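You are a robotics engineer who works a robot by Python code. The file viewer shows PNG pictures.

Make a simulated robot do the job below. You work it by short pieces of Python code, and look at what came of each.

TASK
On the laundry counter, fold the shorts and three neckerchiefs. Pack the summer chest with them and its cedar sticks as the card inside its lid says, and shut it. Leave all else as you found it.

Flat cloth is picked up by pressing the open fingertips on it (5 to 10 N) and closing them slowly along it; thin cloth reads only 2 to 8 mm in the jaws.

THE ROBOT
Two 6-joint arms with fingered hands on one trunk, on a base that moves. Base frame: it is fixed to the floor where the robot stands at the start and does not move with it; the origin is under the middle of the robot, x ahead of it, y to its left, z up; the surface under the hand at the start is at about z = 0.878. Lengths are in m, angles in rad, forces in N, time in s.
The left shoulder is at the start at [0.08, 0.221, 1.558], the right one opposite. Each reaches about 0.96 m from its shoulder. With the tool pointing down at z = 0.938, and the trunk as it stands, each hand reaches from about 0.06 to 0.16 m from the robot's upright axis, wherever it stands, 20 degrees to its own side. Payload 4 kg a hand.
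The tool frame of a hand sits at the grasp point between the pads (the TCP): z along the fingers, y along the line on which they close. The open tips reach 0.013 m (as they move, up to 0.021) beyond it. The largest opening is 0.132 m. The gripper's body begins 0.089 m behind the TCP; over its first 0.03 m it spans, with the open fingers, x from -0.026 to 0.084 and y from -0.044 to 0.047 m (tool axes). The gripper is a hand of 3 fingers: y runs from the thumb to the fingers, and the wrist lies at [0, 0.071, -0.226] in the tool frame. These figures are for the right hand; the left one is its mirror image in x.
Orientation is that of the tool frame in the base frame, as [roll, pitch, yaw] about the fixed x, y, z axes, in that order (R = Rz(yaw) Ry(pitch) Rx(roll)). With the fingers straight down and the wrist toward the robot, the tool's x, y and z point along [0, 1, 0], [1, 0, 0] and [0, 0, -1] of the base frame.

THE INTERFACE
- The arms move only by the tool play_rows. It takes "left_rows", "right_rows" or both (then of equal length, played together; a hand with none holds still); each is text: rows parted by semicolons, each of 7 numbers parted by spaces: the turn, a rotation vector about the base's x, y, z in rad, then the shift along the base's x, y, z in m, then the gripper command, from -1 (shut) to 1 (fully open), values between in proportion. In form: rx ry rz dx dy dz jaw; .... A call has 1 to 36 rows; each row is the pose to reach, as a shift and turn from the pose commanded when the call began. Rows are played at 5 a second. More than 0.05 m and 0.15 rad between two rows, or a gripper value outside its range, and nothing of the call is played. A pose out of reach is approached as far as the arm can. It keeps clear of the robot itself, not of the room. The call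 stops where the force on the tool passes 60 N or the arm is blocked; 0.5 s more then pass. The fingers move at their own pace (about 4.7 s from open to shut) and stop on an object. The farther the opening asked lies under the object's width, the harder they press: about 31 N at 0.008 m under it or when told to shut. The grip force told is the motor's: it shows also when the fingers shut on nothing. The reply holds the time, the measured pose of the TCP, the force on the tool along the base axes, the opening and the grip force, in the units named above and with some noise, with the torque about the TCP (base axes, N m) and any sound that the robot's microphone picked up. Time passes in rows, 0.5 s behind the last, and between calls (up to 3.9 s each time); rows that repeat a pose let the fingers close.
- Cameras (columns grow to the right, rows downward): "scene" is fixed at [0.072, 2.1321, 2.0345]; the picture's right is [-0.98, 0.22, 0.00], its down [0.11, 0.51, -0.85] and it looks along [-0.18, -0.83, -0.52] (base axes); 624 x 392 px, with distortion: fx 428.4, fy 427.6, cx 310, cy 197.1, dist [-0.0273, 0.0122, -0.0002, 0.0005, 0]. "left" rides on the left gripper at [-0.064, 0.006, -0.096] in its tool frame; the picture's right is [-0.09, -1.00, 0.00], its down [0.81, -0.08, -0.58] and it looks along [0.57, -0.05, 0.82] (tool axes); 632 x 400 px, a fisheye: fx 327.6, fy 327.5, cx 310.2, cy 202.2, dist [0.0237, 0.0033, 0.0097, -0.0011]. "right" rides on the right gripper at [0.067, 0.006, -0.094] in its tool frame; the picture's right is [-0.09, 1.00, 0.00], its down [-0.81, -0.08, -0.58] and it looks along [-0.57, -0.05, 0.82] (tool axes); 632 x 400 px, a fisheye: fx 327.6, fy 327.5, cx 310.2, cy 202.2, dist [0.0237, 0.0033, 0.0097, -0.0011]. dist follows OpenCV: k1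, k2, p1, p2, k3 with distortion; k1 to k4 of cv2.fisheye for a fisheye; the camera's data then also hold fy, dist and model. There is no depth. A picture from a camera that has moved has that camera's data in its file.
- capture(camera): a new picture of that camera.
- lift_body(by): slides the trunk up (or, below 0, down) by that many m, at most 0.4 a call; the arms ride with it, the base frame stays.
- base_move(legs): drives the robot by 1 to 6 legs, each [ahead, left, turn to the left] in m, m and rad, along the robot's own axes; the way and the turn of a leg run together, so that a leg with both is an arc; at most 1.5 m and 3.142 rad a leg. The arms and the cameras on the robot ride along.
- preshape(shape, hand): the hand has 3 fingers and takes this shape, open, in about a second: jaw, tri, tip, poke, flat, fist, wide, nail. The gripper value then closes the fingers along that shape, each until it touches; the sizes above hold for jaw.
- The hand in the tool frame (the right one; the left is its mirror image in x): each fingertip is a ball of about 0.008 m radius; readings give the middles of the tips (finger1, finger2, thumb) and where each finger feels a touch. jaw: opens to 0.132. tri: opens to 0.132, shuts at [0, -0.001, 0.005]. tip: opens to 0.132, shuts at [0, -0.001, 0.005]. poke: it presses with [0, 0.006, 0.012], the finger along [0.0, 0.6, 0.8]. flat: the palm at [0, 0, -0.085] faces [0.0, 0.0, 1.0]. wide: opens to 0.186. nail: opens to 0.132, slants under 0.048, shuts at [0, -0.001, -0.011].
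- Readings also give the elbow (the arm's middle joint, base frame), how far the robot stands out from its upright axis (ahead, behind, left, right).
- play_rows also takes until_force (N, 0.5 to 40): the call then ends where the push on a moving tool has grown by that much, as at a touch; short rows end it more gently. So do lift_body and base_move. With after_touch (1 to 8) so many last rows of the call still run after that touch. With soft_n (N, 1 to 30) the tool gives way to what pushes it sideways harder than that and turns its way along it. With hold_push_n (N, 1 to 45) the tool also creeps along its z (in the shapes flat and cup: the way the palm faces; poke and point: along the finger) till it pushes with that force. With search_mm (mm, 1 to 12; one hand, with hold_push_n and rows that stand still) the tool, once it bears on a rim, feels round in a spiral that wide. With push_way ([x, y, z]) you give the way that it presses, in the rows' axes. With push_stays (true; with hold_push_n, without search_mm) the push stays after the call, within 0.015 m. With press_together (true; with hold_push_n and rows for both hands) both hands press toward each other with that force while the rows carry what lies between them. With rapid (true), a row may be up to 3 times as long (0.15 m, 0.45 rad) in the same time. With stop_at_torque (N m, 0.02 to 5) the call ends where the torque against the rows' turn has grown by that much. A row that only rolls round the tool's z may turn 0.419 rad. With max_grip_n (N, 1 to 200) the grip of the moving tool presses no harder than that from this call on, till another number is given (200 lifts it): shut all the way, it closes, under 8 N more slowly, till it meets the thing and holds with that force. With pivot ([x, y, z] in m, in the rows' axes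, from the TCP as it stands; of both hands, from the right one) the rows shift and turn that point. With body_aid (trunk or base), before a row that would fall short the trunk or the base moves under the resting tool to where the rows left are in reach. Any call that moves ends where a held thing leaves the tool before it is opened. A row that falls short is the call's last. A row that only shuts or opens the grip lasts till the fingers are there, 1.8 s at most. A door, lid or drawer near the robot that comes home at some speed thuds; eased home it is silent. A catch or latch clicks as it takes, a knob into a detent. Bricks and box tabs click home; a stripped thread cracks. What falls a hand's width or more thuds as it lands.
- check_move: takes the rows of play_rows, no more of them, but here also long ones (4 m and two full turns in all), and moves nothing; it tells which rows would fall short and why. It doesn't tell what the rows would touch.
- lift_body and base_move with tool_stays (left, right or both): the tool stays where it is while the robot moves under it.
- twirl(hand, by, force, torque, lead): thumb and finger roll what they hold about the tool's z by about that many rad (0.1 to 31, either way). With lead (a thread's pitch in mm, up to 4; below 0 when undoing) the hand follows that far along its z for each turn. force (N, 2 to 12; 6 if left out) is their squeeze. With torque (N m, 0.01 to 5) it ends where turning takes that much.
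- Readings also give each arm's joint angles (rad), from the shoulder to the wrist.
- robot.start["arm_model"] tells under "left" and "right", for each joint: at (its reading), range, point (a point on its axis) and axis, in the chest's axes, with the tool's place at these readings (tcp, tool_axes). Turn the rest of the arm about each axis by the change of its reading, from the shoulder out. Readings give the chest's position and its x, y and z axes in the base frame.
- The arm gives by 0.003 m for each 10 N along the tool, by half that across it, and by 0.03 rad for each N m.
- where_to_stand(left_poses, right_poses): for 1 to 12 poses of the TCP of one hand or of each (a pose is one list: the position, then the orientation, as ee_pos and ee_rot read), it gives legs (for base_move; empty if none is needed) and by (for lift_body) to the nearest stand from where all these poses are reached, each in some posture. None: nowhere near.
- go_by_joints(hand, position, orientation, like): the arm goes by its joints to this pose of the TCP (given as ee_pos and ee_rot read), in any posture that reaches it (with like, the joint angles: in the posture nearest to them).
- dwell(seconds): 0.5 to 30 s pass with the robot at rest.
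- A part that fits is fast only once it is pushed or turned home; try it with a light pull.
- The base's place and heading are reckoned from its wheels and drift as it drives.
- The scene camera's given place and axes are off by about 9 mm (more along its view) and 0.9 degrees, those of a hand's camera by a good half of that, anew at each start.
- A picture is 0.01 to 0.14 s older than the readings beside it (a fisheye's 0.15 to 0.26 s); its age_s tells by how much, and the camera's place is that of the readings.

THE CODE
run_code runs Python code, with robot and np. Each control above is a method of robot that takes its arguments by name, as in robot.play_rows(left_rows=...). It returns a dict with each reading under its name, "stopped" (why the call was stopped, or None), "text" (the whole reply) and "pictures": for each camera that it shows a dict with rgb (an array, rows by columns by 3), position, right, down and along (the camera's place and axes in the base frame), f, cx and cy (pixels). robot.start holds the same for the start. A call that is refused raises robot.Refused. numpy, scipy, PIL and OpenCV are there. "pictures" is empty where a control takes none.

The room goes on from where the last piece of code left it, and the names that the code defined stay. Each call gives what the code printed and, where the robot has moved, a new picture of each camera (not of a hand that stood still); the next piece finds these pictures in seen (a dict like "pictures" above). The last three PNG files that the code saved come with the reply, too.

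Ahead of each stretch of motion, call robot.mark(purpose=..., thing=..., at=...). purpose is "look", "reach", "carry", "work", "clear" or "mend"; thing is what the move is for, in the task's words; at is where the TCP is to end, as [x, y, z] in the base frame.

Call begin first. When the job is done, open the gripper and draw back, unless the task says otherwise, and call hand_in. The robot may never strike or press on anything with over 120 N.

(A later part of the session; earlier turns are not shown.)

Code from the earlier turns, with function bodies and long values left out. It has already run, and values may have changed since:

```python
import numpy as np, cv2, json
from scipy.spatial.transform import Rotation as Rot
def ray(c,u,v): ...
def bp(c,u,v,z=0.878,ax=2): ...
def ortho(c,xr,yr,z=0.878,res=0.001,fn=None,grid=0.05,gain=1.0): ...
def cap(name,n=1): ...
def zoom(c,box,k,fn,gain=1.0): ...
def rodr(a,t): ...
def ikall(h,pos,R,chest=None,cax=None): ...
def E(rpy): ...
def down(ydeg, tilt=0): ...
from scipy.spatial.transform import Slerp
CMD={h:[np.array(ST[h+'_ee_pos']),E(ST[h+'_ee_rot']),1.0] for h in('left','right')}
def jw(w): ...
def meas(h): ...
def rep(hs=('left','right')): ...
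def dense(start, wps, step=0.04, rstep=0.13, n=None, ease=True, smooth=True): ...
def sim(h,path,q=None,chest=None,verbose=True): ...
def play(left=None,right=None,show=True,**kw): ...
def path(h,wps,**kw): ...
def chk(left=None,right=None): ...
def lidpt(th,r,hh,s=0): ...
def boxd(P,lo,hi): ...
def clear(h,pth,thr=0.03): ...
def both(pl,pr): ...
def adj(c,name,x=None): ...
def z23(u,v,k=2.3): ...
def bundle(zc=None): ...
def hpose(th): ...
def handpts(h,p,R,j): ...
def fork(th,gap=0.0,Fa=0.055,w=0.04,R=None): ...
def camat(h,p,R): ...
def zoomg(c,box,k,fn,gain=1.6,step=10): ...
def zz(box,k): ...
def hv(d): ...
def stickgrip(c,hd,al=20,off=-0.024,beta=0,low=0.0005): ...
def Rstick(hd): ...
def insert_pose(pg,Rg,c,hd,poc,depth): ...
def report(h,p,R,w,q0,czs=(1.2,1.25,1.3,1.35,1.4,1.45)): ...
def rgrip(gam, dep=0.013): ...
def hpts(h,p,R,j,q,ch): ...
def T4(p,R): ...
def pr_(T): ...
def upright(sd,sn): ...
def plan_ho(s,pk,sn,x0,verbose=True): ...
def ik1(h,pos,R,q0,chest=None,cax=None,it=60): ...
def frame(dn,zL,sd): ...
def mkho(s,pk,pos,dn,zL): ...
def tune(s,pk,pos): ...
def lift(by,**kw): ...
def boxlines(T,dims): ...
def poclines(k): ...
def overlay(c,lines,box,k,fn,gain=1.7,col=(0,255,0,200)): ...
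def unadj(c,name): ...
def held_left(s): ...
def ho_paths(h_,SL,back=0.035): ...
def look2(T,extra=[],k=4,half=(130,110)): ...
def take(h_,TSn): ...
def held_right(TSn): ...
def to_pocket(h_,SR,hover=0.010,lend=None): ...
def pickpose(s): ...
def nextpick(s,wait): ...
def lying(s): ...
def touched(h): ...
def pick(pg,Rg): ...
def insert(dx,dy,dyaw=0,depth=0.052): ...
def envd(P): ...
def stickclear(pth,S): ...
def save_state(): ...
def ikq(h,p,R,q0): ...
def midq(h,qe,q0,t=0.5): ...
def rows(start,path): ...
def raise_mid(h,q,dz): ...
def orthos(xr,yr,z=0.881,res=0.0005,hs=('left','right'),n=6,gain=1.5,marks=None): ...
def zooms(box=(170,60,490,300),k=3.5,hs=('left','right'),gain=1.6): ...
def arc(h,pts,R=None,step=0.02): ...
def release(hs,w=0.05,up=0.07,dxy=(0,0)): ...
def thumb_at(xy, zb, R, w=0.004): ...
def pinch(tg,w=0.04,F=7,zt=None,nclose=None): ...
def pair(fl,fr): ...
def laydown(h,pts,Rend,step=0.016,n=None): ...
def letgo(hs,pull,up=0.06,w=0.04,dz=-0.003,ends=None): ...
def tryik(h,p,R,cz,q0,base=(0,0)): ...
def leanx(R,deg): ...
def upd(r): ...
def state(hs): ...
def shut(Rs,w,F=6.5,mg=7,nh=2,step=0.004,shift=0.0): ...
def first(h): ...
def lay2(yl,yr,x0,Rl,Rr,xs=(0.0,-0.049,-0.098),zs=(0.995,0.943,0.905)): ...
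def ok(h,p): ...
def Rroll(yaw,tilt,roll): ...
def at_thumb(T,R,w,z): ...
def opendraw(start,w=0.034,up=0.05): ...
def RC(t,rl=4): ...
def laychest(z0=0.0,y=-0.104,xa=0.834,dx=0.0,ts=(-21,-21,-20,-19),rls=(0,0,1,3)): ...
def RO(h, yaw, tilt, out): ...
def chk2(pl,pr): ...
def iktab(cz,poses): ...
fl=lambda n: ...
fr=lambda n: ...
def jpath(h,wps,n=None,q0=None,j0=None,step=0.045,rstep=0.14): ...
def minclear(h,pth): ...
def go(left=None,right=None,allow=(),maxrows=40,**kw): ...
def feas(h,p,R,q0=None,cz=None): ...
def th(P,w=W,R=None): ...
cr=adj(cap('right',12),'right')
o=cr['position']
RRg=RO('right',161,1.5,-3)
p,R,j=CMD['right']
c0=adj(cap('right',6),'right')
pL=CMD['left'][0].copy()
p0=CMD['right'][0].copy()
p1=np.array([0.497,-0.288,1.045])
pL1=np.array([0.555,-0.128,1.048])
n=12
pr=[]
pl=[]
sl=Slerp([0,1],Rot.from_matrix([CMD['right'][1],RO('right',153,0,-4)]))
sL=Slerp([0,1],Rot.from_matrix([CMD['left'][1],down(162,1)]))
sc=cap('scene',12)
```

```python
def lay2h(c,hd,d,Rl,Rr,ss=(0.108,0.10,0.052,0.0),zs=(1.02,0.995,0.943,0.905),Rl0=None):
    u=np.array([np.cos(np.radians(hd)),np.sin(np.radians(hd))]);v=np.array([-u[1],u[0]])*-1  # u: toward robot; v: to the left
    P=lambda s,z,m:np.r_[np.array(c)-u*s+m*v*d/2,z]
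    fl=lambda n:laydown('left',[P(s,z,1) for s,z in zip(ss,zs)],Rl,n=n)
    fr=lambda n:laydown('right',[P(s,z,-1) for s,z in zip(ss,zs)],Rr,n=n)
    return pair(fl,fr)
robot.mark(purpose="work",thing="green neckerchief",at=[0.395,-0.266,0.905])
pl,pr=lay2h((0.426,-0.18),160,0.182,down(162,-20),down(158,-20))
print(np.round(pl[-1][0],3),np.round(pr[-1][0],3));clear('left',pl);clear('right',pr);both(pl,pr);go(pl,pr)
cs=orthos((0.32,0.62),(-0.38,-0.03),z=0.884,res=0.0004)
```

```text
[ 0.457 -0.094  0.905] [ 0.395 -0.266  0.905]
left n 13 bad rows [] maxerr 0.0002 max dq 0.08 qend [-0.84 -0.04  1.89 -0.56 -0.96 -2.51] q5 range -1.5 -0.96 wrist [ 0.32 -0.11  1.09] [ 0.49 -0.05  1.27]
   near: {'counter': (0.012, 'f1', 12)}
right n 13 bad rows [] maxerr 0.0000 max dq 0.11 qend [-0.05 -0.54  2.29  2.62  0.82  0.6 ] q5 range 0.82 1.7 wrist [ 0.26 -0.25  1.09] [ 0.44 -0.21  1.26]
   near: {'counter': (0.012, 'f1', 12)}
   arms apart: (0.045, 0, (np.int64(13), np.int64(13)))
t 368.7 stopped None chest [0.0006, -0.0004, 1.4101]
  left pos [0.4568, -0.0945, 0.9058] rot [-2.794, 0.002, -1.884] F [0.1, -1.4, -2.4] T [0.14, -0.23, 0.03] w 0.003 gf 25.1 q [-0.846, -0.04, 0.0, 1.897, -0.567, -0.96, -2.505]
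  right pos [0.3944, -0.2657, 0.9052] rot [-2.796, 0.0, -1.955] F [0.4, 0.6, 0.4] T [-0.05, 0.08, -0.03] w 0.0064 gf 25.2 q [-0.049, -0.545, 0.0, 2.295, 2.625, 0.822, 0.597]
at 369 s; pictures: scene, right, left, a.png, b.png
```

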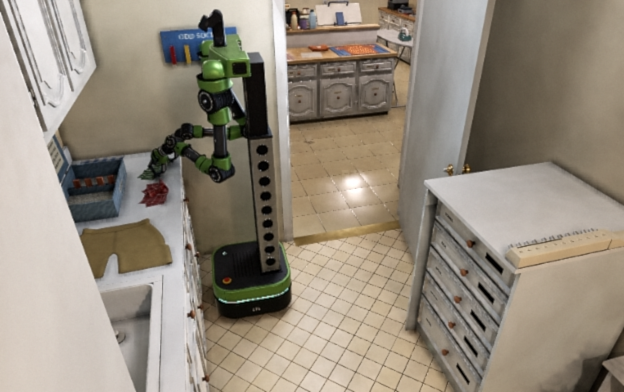

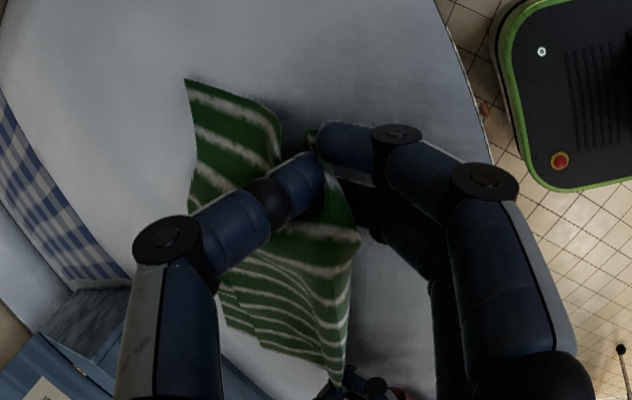

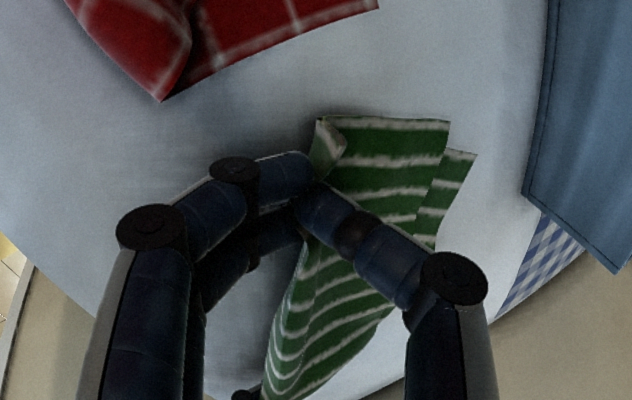

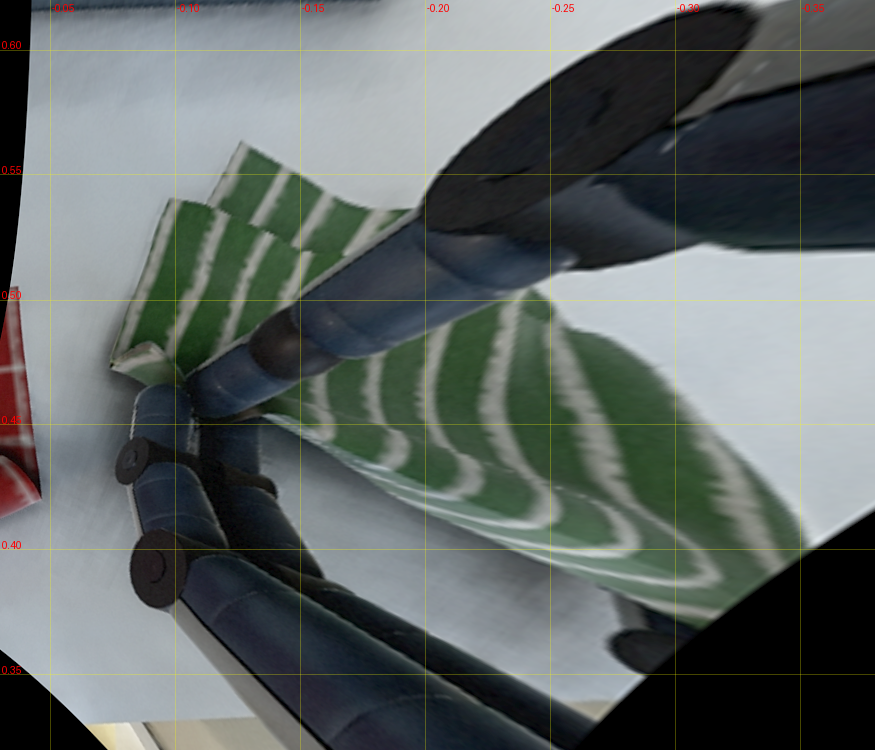

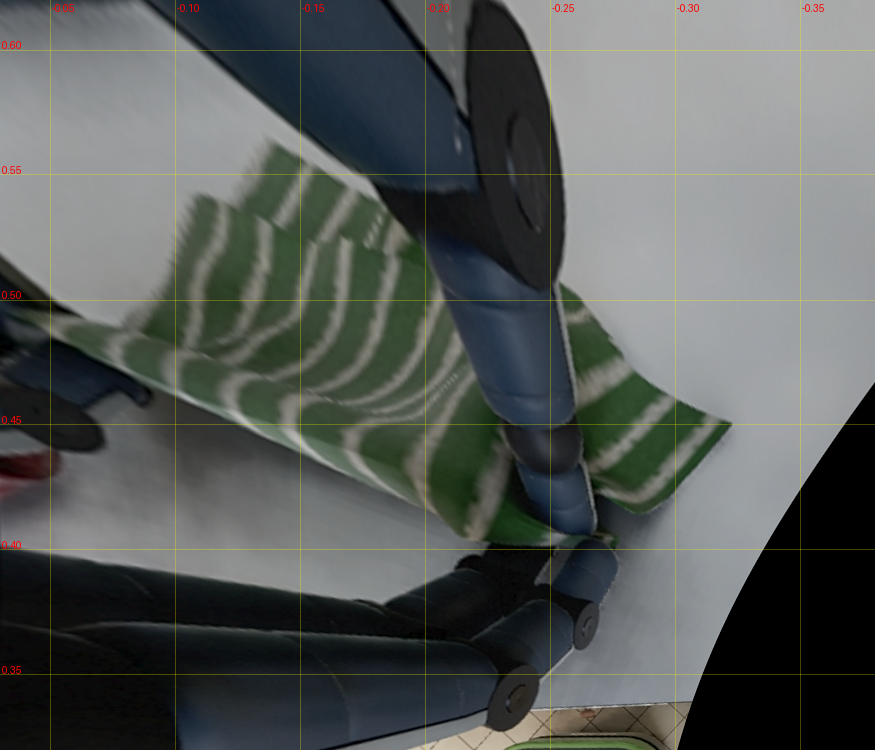

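```python
robot.mark(purpose="clear",thing="green neckerchief",at=[0.43,-0.27,0.97])
u=np.array([np.cos(np.radians(160)),np.sin(np.radians(160)),0])
a=letgo(('left','right'),u*0.014,dz=-0.003,ends={'left':[([0.44,-0.06,0.975],down(172,-4),jw(0.036))],'right':[([0.43,-0.27,0.975],down(150,-4),jw(0.06))]})
for h in a: clear(h,a[h])
both(a['left'],a['right']);go(**a)
cs=orthos((0.32,0.62),(-0.38,-0.03),z=0.886,res=0.00035)
```

```text
left n 11 bad rows [] maxerr 0.0001 max dq 0.16 qend [-0.77  0.11  2.04 -0.42 -1.49 -2.62] q5 range -1.49 -0.96 wrist [ 0.29 -0.05  1.09] [ 0.35 -0.04  1.2 ]
   near: {'counter': (0.005, 'f1', 3)}
right n 12 bad rows [] maxerr 0.0002 max dq 0.16 qend [ 0.02 -0.17  2.34  2.8   1.47  0.41] q5 range 0.81 1.47 wrist [ 0.23 -0.23  1.09] [ 0.36 -0.2   1.2 ]
   near: {'counter': (0.005, 'f1', 3)}
   arms apart: (0.063, 8, (np.int64(13), np.int64(13)))
t 371.6 stopped None chest [0.0008, -0.0004, 1.4101]
  left pos [0.4395, -0.06, 0.9753] rot [-3.07, 0.0, -1.707] F [-0.1, -0.1, -2.0] T [0.03, -0.16, -0.05] w 0.0354 gf 0.1 q [-0.777, 0.101, 0.0, 2.046, -0.431, -1.494, -2.615]
  right pos [0.4297, -0.2701, 0.9759] rot [-3.074, -0.003, -2.093] F [-0.1, 0.3, 0.4] T [-0.05, 0.0, 0.0] w 0.0582 gf 0.1 q [0.019, -0.176, 0.0, 2.349, 2.798, 1.477, 0.408]
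at 372 s; pictures: scene, right, left, a.png, b.png
```

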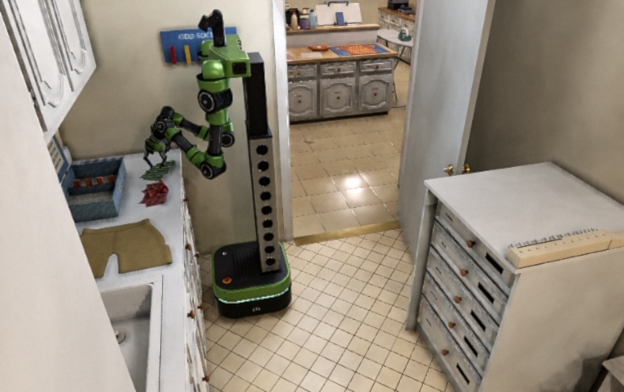

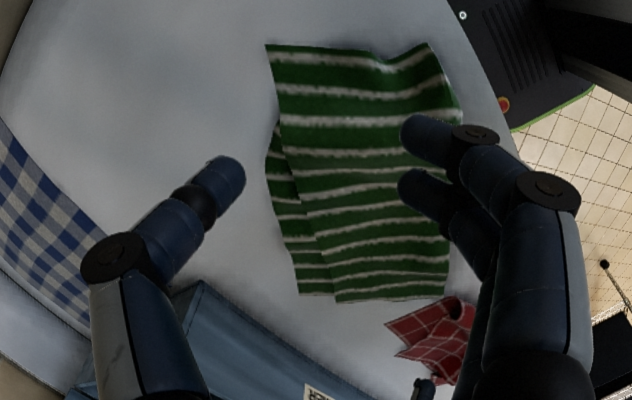

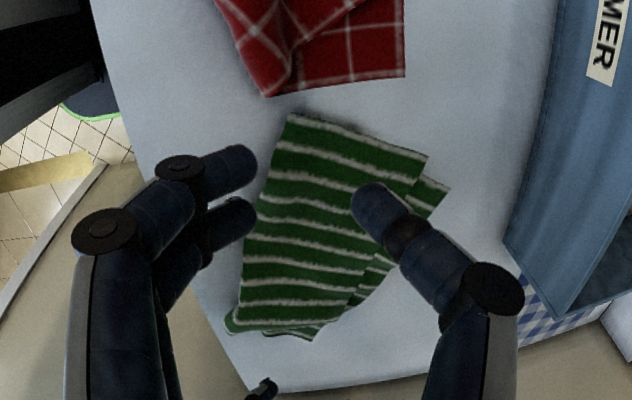

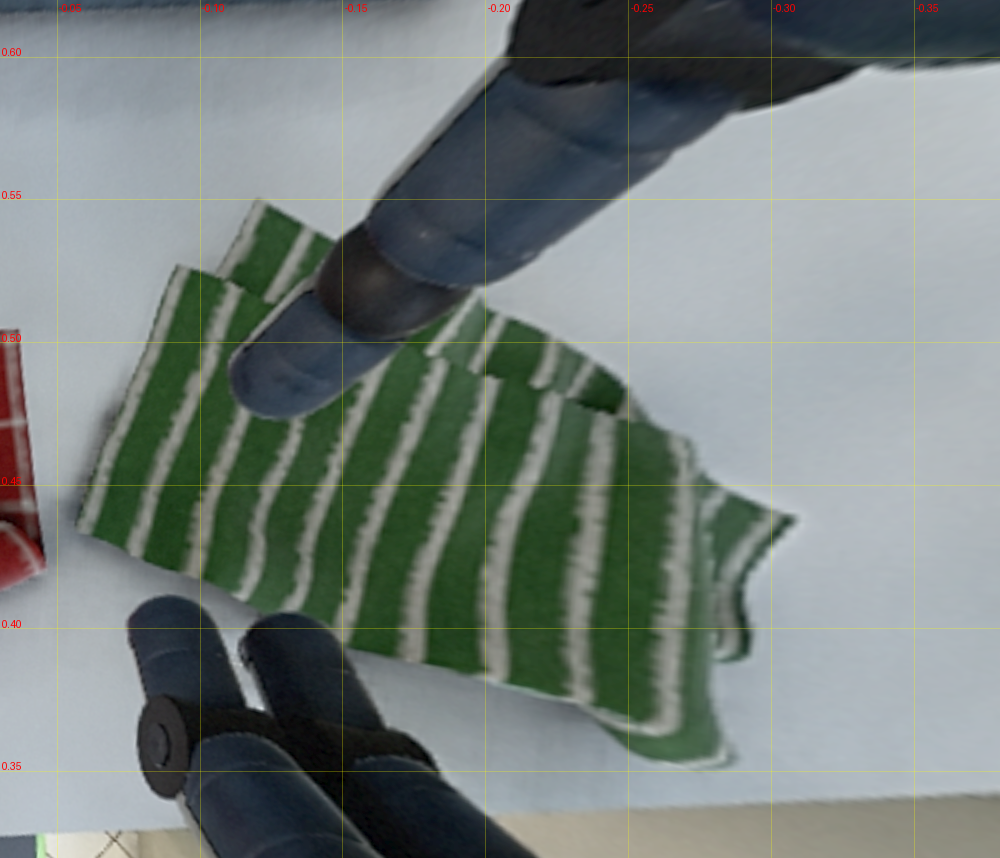

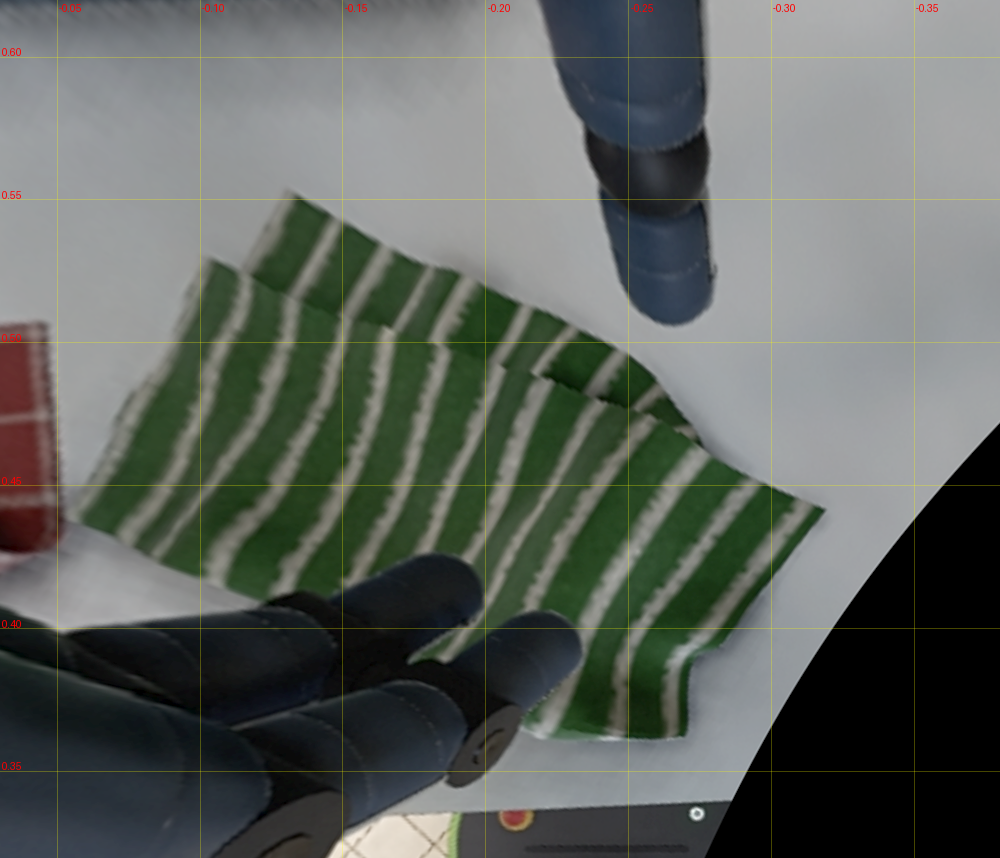

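```python
robot.mark(purpose="mend",thing="green neckerchief",at=[0.438,-0.306,0.893])
CLc=np.array([0.527,-0.093]);CRc=np.array([0.442,-0.318])
dv=lambda a:np.array([np.cos(np.radians(a)),np.sin(np.radians(a))])
RLg=down(204,2.0);RRg=down(112,2.0)
fl=lambda n:path('left',[(np.r_[CLc+0.0125*dv(204),0.915],RLg,jw(0.028))],step=0.022,n=n)
fr=lambda n:path('right',[(np.r_[CRc+0.0125*dv(112),0.915],RRg,jw(0.028))],step=0.022,n=n)
pl,pr=pair(fl,fr);clear('left',pl);clear('right',pr);both(pl,pr);go(pl,pr)
cl=adj(cap('left',8),'left');cr=adj(cap('right',8),'right')
ortho(cl,(0.47,0.58),(-0.17,-0.05),z=0.884,res=0.00015,fn='a.png',grid=0.01,gain=1.7);ortho(cr,(0.35,0.50),(-0.36,-0.22),z=0.883,res=0.00017,fn='b.png',grid=0.01,gain=1.9);zoom(cr,(280,0,632,260),3,'c.png',1.9);
```

```text
left n 7 bad rows [] maxerr 0.0000 max dq 0.10 qend [-0.74  0.38  1.5  -0.6  -1.57 -2.08] q5 range -1.57 -1.5 wrist [ 0.36 -0.12  1.14] [ 0.46 -0.05  1.19]
   near: {'counter': (0.024, 'th', 6)}
right n 7 bad rows [] maxerr 0.0000 max dq 0.09 qend [ 0.08 -0.07  2.08  2.56  1.65  0.95] q5 range 1.48 1.65 wrist [ 0.36 -0.25  1.14] [ 0.41 -0.23  1.19]
   near: {'counter': (0.024, 'th', 6)}
   arms apart: (0.028, 6, (np.int64(13), np.int64(13)))
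t 373.6 stopped None chest [0.0012, -0.0006, 1.4101]
  left pos [0.5154, -0.0979, 0.9152] rot [3.107, 0.007, -1.15] F [0.7, 0.4, -1.4] T [-0.06, 0.03, -0.02] w 0.0262 gf 0.1 q [-0.74, 0.38, 0.0, 1.499, -0.604, -1.58, -2.082]
  right pos [0.4372, -0.3066, 0.9148] rot [3.109, -0.005, -2.759] F [0.0, 0.2, 0.4] T [-0.05, -0.01, 0.01] w 0.0265 gf 0.1 q [0.079, -0.079, 0.0, 2.084, 2.55, 1.656, 0.951]
at 374 s; pictures: scene, right, left, a.png, b.png, c.png
```

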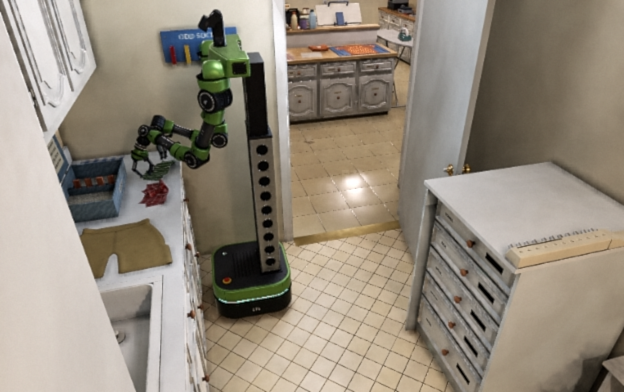

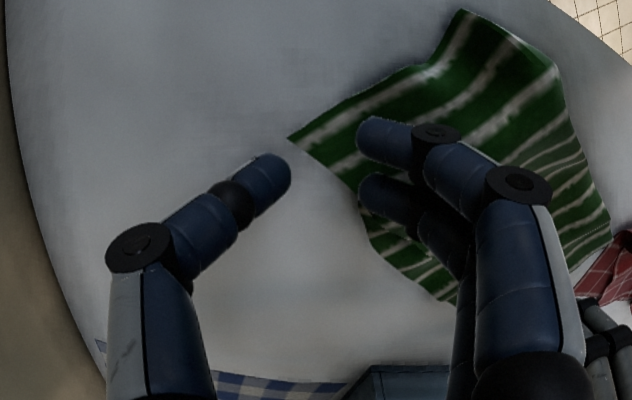

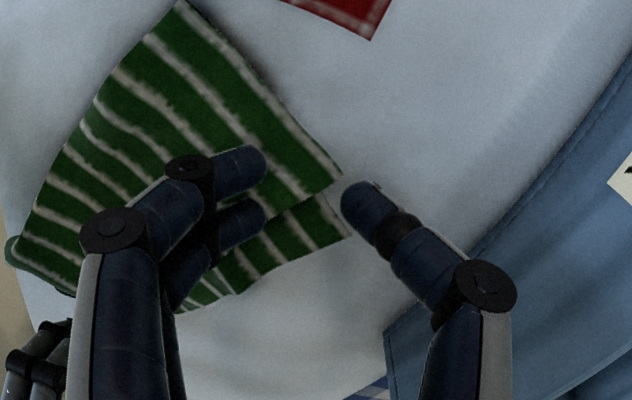

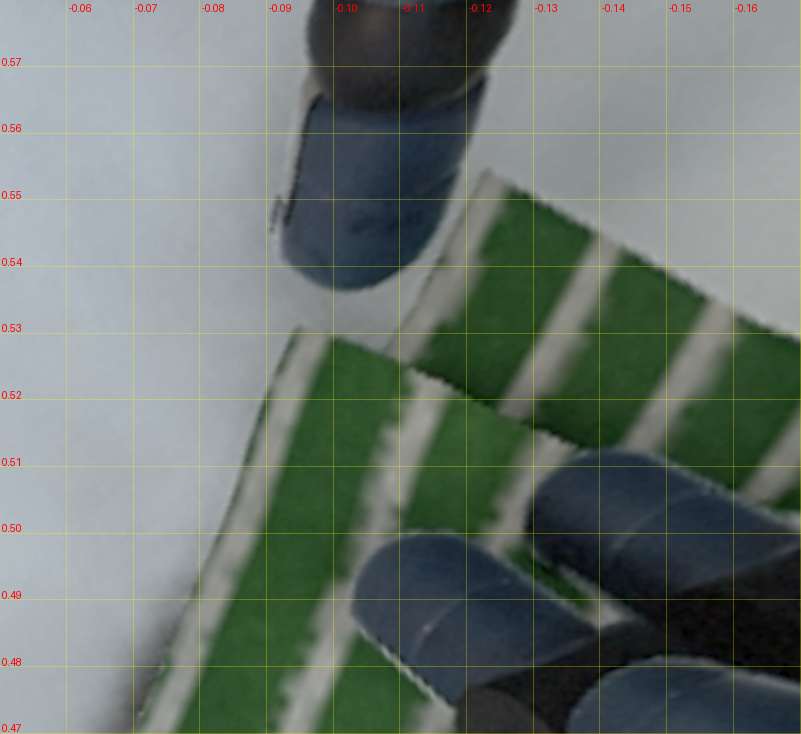

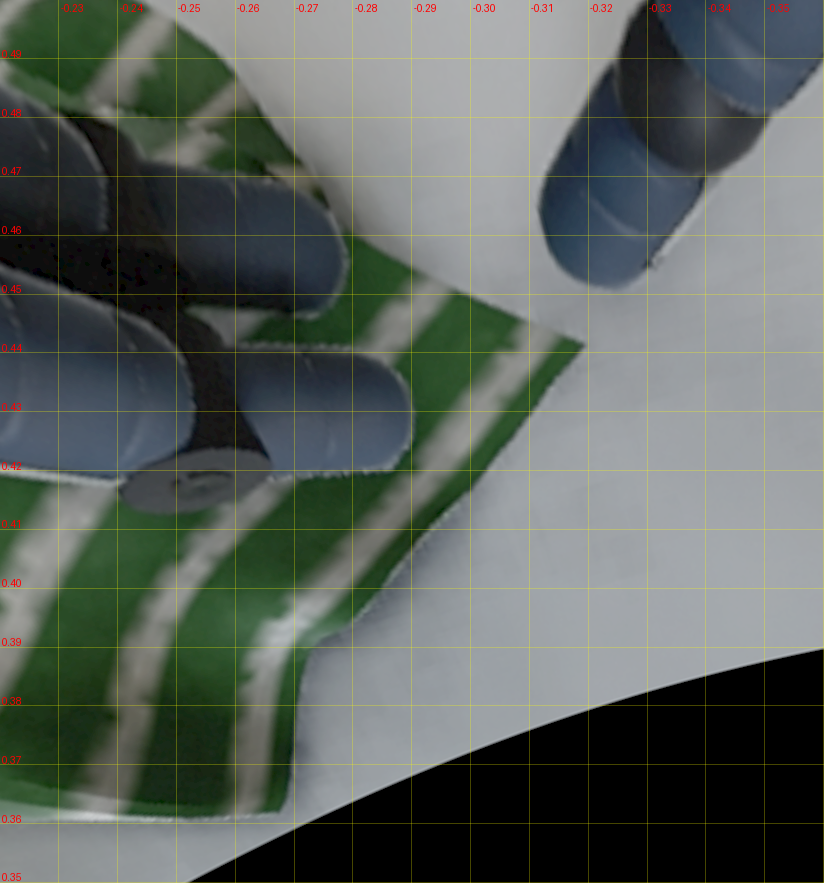

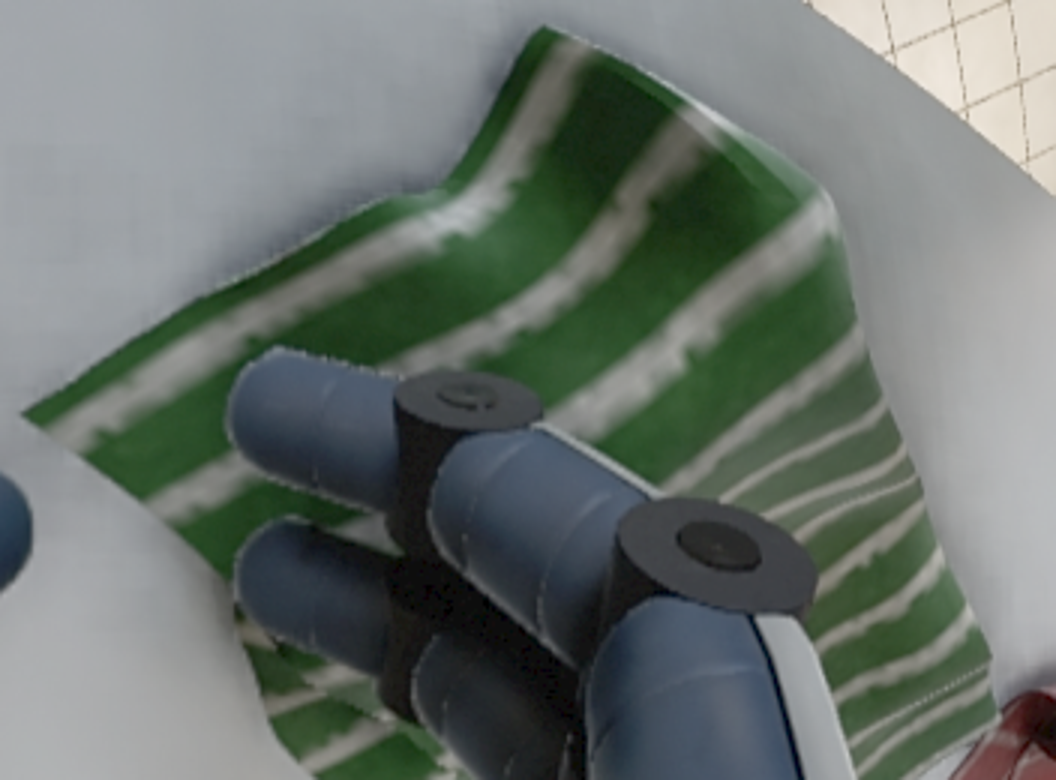

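```python
CLc=np.array([0.530,-0.0935]);CRc=np.array([0.441,-0.319]);W=0.026
RLg=down(198,1.5);RRg=down(108,2.0)
pl=path('left',[(np.r_[CLc+0.0185*dv(198),0.8955],RLg,jw(W))],n=3);pr=path('right',[(np.r_[CRc+0.021*dv(106),0.8945],RRg,jw(W))],n=3)
go(pl,pr,show=False)
r=shut({'left':RLg,'right':RRg},W,F=6,nh=3,shift=1.0)
cs=zooms(box=(200,60,440,280),k=4,gain=1.8)
```

```text
stopped: None
  left z [0.5001, -0.1035, 0.8909] F [2.7, 0.1, 6.2] w 0.0101 gf 7.0 [[-0.0118, 0.0068, 0.0029], [0.0115, 0.0082, 0.0026], [-0.0008, -0.0101, 0.0022]] {'left_touch': [None, None, [0.0008, -0.0105, 0.0128]]}
  right z [0.4308, -0.2858, 0.8905] F [0.7, 0.1, 4.8] w 0.0106 gf 7.0 [[0.0127, 0.0086, 0.0035], [-0.0115, 0.0099, 0.0025], [-0.0001, -0.0091, 0.0012]] {}
at 377 s; pictures: scene, right, left, a.png, b.png
```

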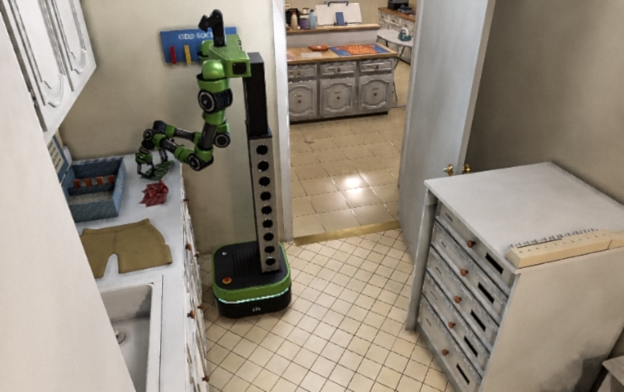

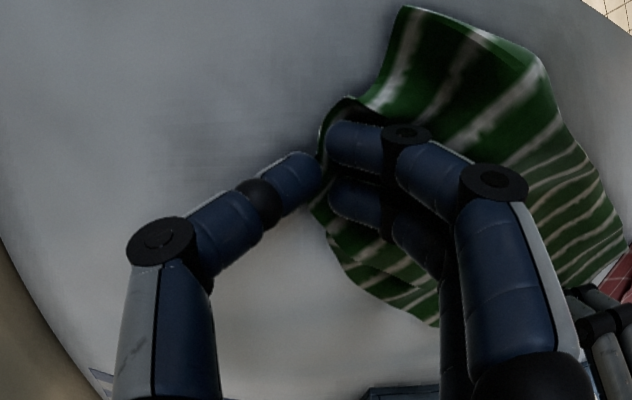

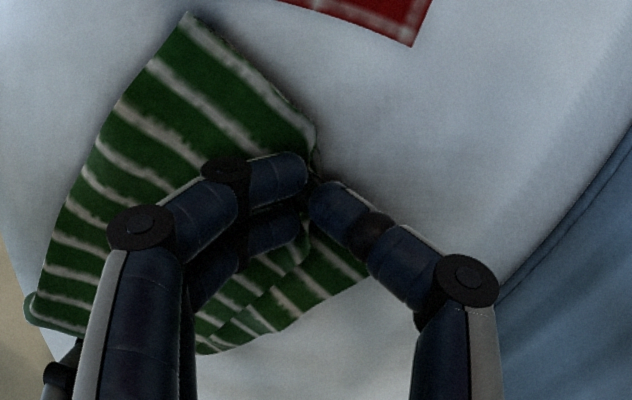

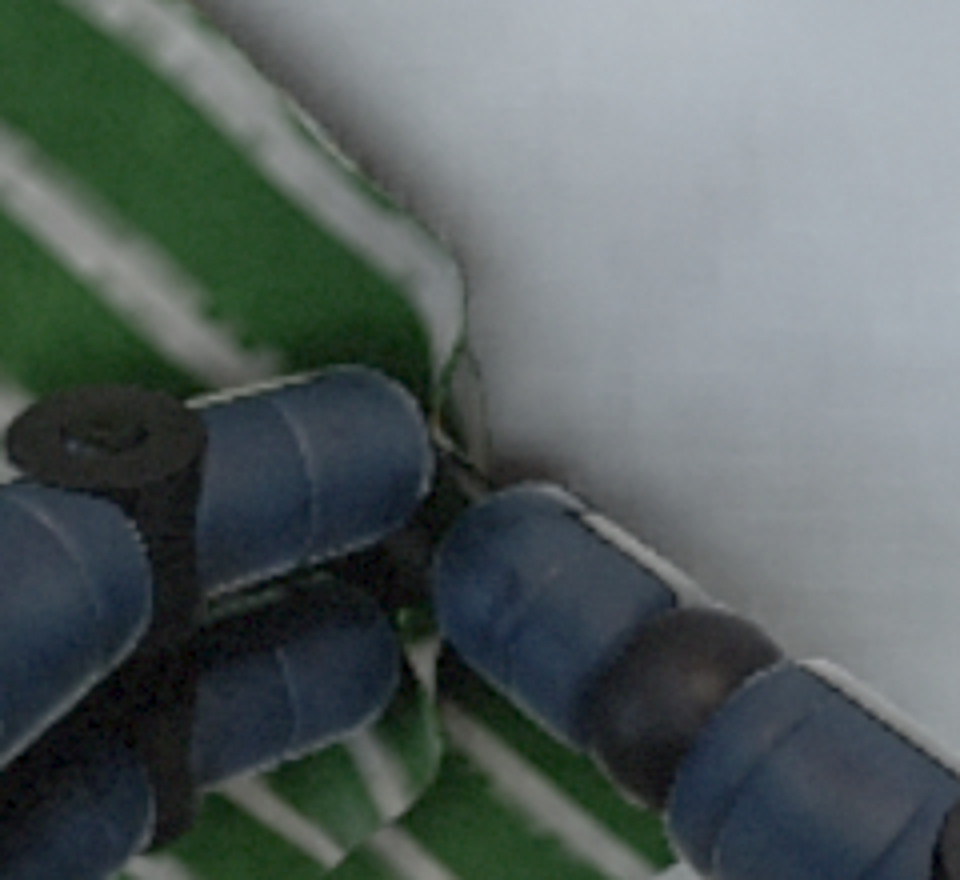

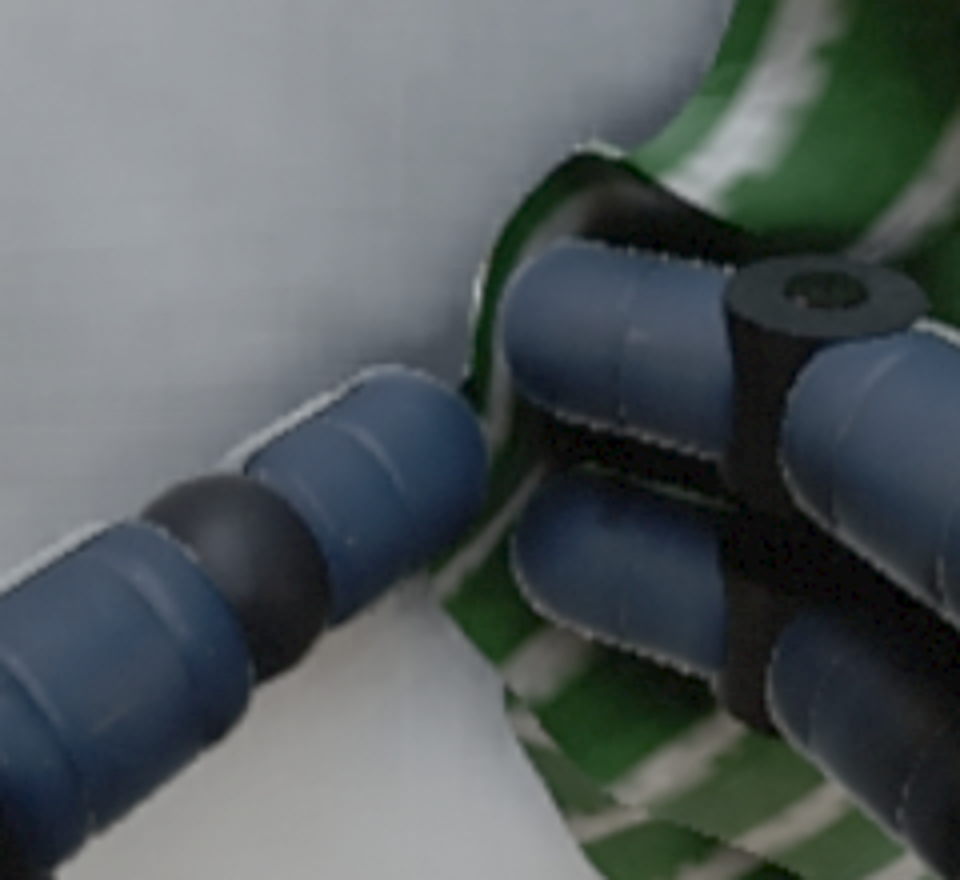

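```python
robot.mark(purpose="mend",thing="green neckerchief",at=[0.5,-0.31,1.16])
pl=first('left');pl+=dense(pl[-1],[([0.497,-0.103,0.955],None,-1)],n=5)
pr=first('right');pr+=dense(pr[-1],[([0.432,-0.288,0.955],None,-1)],n=5)
go(pl,pr,max_grip_n=22);state(['left','right'])
cs=zooms(box=(100,0,560,400),k=2.4,gain=1.8)
```

```text
t 379.0 stopped stopped in row 6 (right hand): the held thing left the tool; the commanded pose is now the measured one chest [0.0013, -0.0006, 1.41]
  left pos [0.4975, -0.1032, 0.9332] rot [3.115, 0.002, -1.255] F [0.9, -0.3, -2.1] T [0.07, 0.04, -0.02] w 0.0051 gf 22.0 q [-0.77, 0.346, 0.0, 1.604, -0.585, -1.59, -2.178]
  right pos [0.4323, -0.2879, 0.9347] rot [3.105, 0.0, -2.827] F [0.5, 0.2, -0.3] T [-0.05, 0.08, -0.01] w 0.0 gf 5.9 q [0.023, -0.066, 0.0, 2.135, 2.508, 1.77, 1.011]
Traceback (most recent call last):
  File "code170", line 4, in <module>
    go(pl,pr,max_grip_n=22);state(['left','right'])
    ~~^^^^^^^^^^^^^^^^^^^^^
  File "code135", line 31, in go
    if r['stopped'] and 'until_force' not in kw: raise RuntimeError(r['stopped'])
                                                 ^^^^^^^^^^^^^^^^^^^^^^^^^^^^^^^^
RuntimeError: stopped in row 6 (right hand): the held thing left the tool; the commanded pose is now the measured one
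at 379 s; pictures: scene, right, left
```

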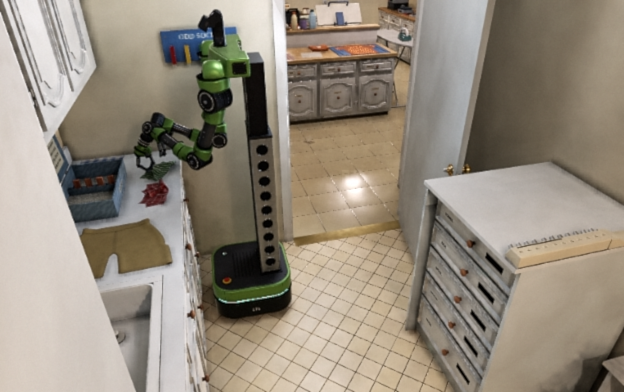

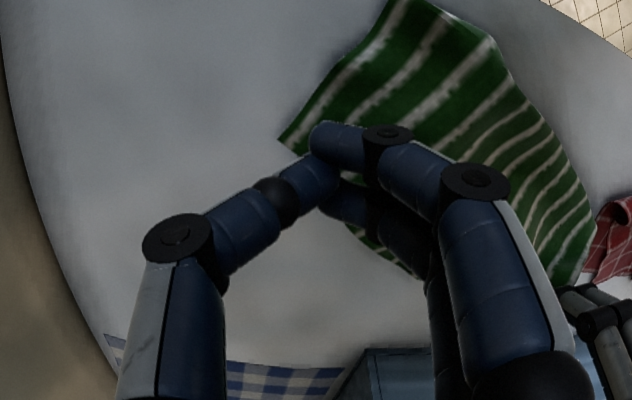

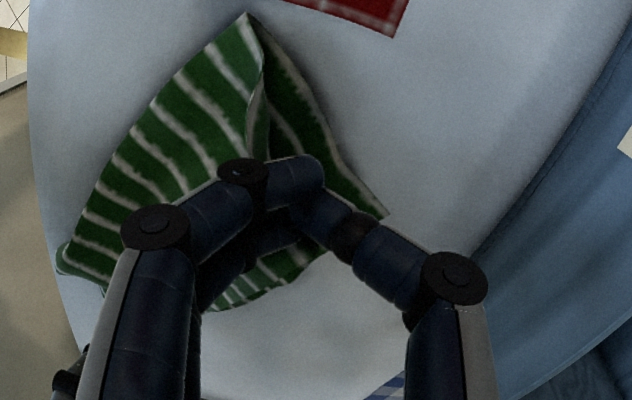

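```python
cr=adj(cap('right',8),'right');C=bp(cr,277,139,0.883);print(C,bp(cr,305,156,0.883),bp(cr,330,68,0.885))
ortho(cr,(0.35,0.50),(-0.36,-0.22),z=0.883,res=0.00017,fn='b.png',grid=0.01,gain=1.9);
```

```text
[ 0.446  -0.3041  0.883 ] [ 0.4527 -0.2879  0.883 ] [ 0.404  -0.2869  0.885 ]
at 379 s; pictures: b.png
```

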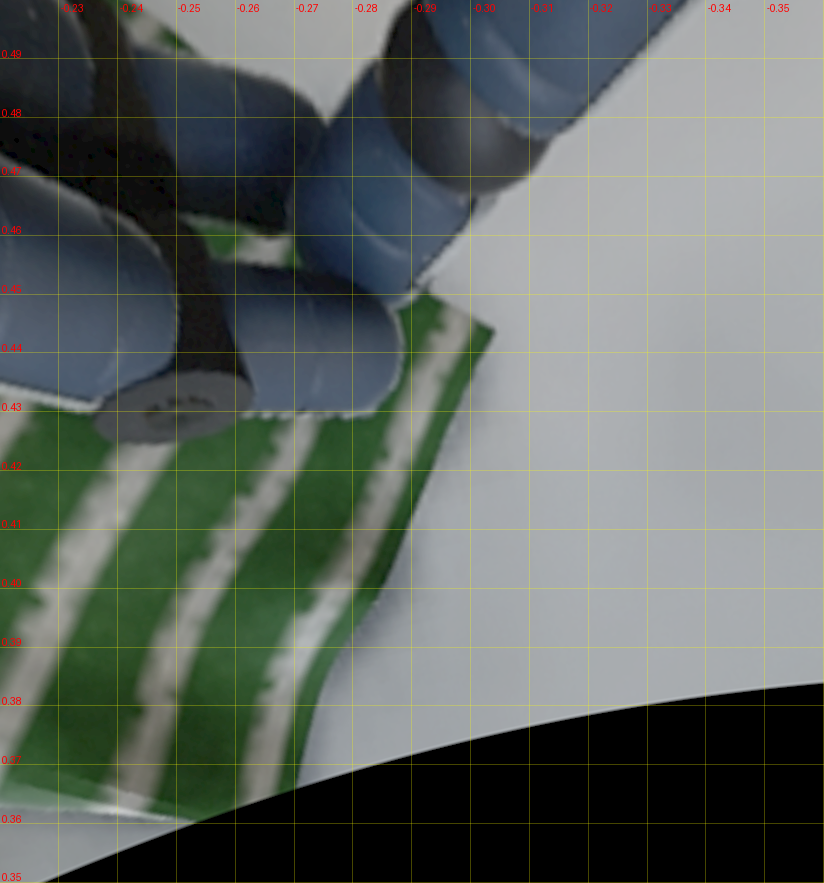

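```python
robot.mark(purpose="mend",thing="green neckerchief",at=[0.426,-0.276,0.893])
RRg=down(148,2.0);W=0.036
pr=path('right',[([0.427,-0.278,0.925],down(135,2),jw(0.026)),([0.4245,-0.2755,0.91],RRg,jw(W)),([0.4245,-0.2755,0.895],RRg,jw(W))],n=10)
both([tuple(CMD['left'])],pr);go(right=pr,show=False)
c0=adj(cap('right',6),'right');zoom(c0,(200,60,440,280),4,'a.png',1.8)
r=shut({'right':RRg},W,F=6.5,nh=3)
c0=adj(cap('right',6),'right');zoom(c0,(200,60,440,280),4,'b.png',1.8);
```

```text
arms apart: (0.003, 0, (np.int64(13), np.int64(13)))
stopped: None
  right z [0.4245, -0.2754, 0.8906] F [-0.1, 0.5, 7.0] w 0.0145 gf 7.0 [[0.0123, 0.012, 0.0032], [-0.0128, 0.0109, 0.0035], [0.0001, -0.0101, 0.001]] {'right_mean force': [0.47, -0.13, 5.18]}
at 386 s; pictures: scene, right, a.png, b.png
```

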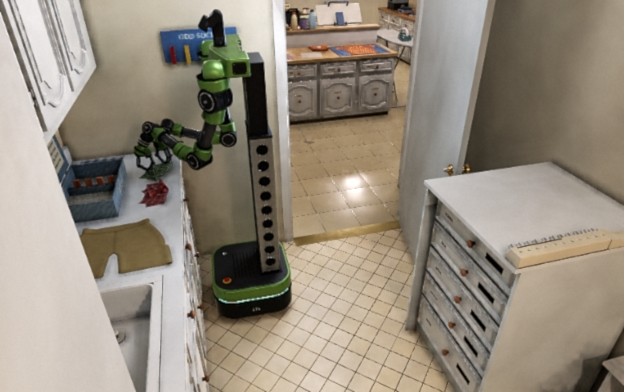

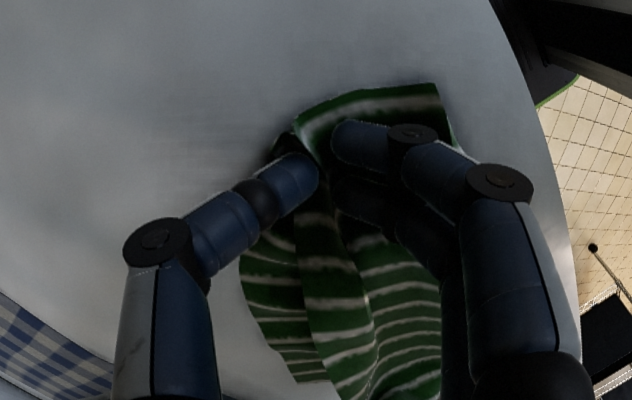

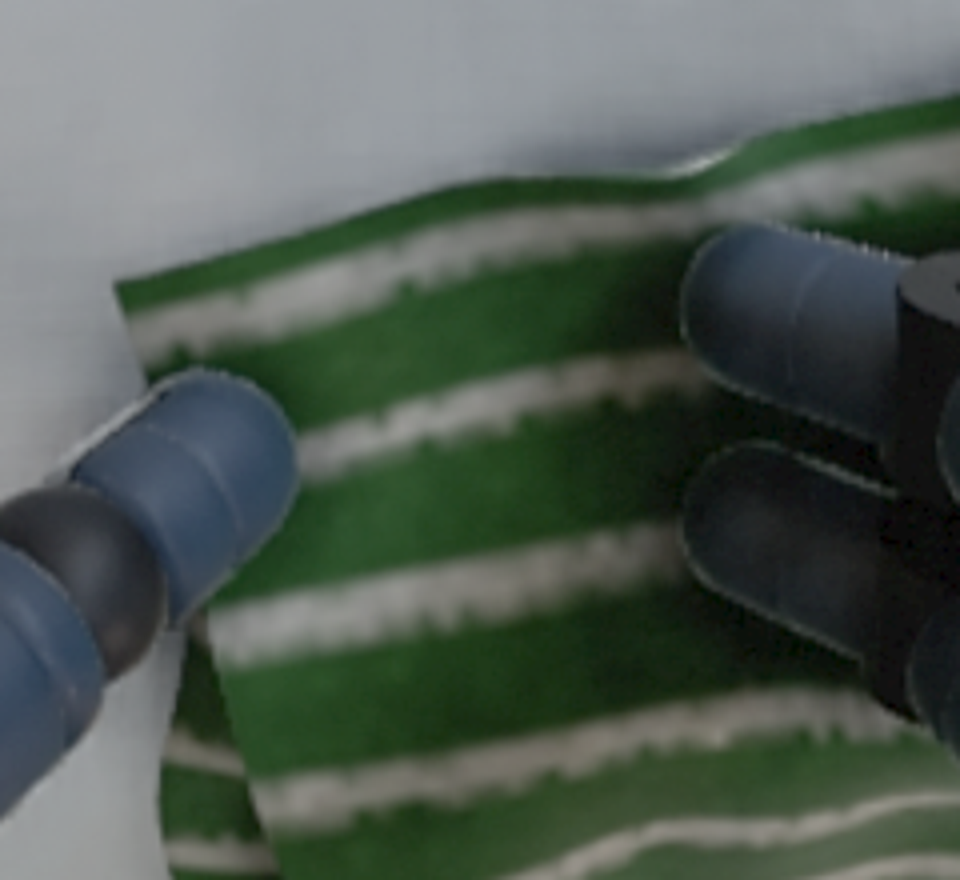

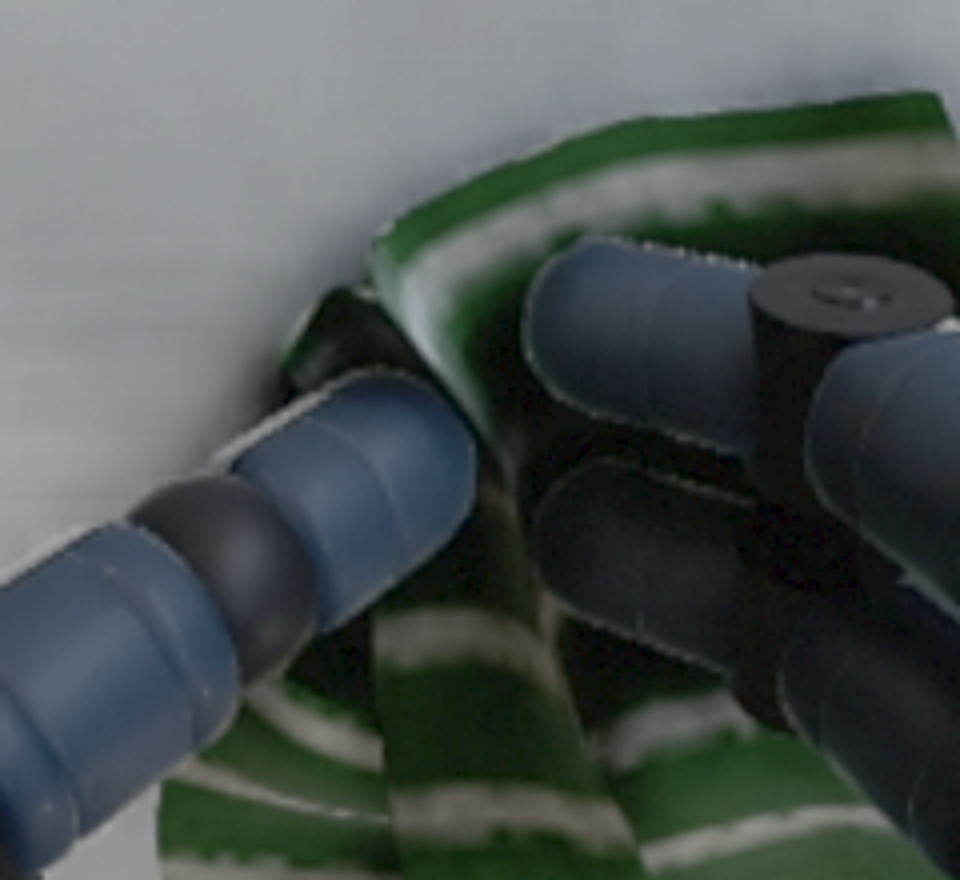

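```python
pr=first('right');pr+=dense(pr[-1],[([0.428,-0.283,0.965],None,-1)],n=6)
pl=[tuple(CMD['left'])]*2+dense(CMD['left'],[([0.49,-0.10,0.965],down(184,1.5),-1)],n=6)
both(pl,pr);go(pl,pr,max_grip_n=22);state(['left','right'])
cs=zooms(box=(100,0,560,400),k=2.4,gain=1.8)
```

```text
arms apart: (0.037, 1, (np.int64(13), np.int64(13)))
right n 8 bad rows [7] maxerr 0.0021 max dq 0.04 qend [ 0.1  -0.12  2.29  2.86  1.55  0.38] q5 range 1.33 1.55 wrist [ 0.37 -0.25  1.12] [ 0.37 -0.24  1.19]
Traceback (most recent call last):
  File "code173", line 3, in <module>
    both(pl,pr);go(pl,pr,max_grip_n=22);state(['left','right'])
                ~~^^^^^^^^^^^^^^^^^^^^^
  File "code135", line 26, in go
    if not ok(h,p): sim(h,p);raise RuntimeError('unreachable '+h)
                             ^^^^^^^^^^^^^^^^^^^^^^^^^^^^^^^^^^^^
RuntimeError: unreachable right
at 386 s; pictures: none, as the robot has not moved
```

```python
pr=first('right');pr+=dense(pr[-1],[([0.428,-0.280,0.965],RO('right',148,1,-3),-1)],n=6)
go(pl,pr,max_grip_n=22);state(['left','right'])
cs=zooms(box=(100,0,560,400),k=2.4,gain=1.8)
```

```text
t 388.8 stopped None chest [0.0013, -0.0006, 1.4101]
  left pos [0.4899, -0.1, 0.9651] rot [3.117, 0.002, -1.499] F [1.2, -0.2, -1.8] T [0.05, 0.09, -0.04] w 0.0044 gf 22.2 q [-0.757, 0.319, 0.0, 1.74, -0.48, -1.566, -2.433]
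  right pos [0.428, -0.2804, 0.9619] rot [3.124, -0.058, -2.13] F [0.3, 0.0, 0.1] T [0.0, 0.06, 0.0] w 0.0083 gf 22.1 q [0.044, -0.126, 0.0, 2.276, 2.786, 1.555, 0.391]
  left z [0.4899, -0.1, 0.9651] F [1.2, -0.2, -1.8] w 0.0044 gf 22.2 [[-0.0122, 0.0019, 0.003], [0.0116, 0.0052, 0.002], [0.0002, -0.0025, -0.0008]] {}
  right z [0.428, -0.2804, 0.9619] F [0.3, 0.0, 0.1] w 0.0083 gf 22.1 [[0.0116, 0.0067, 0.0028], [-0.0125, 0.0068, 0.0035], [-0.0002, -0.0058, 0.0]] {}
at 389 s; pictures: scene, right, left, a.png, b.png
```

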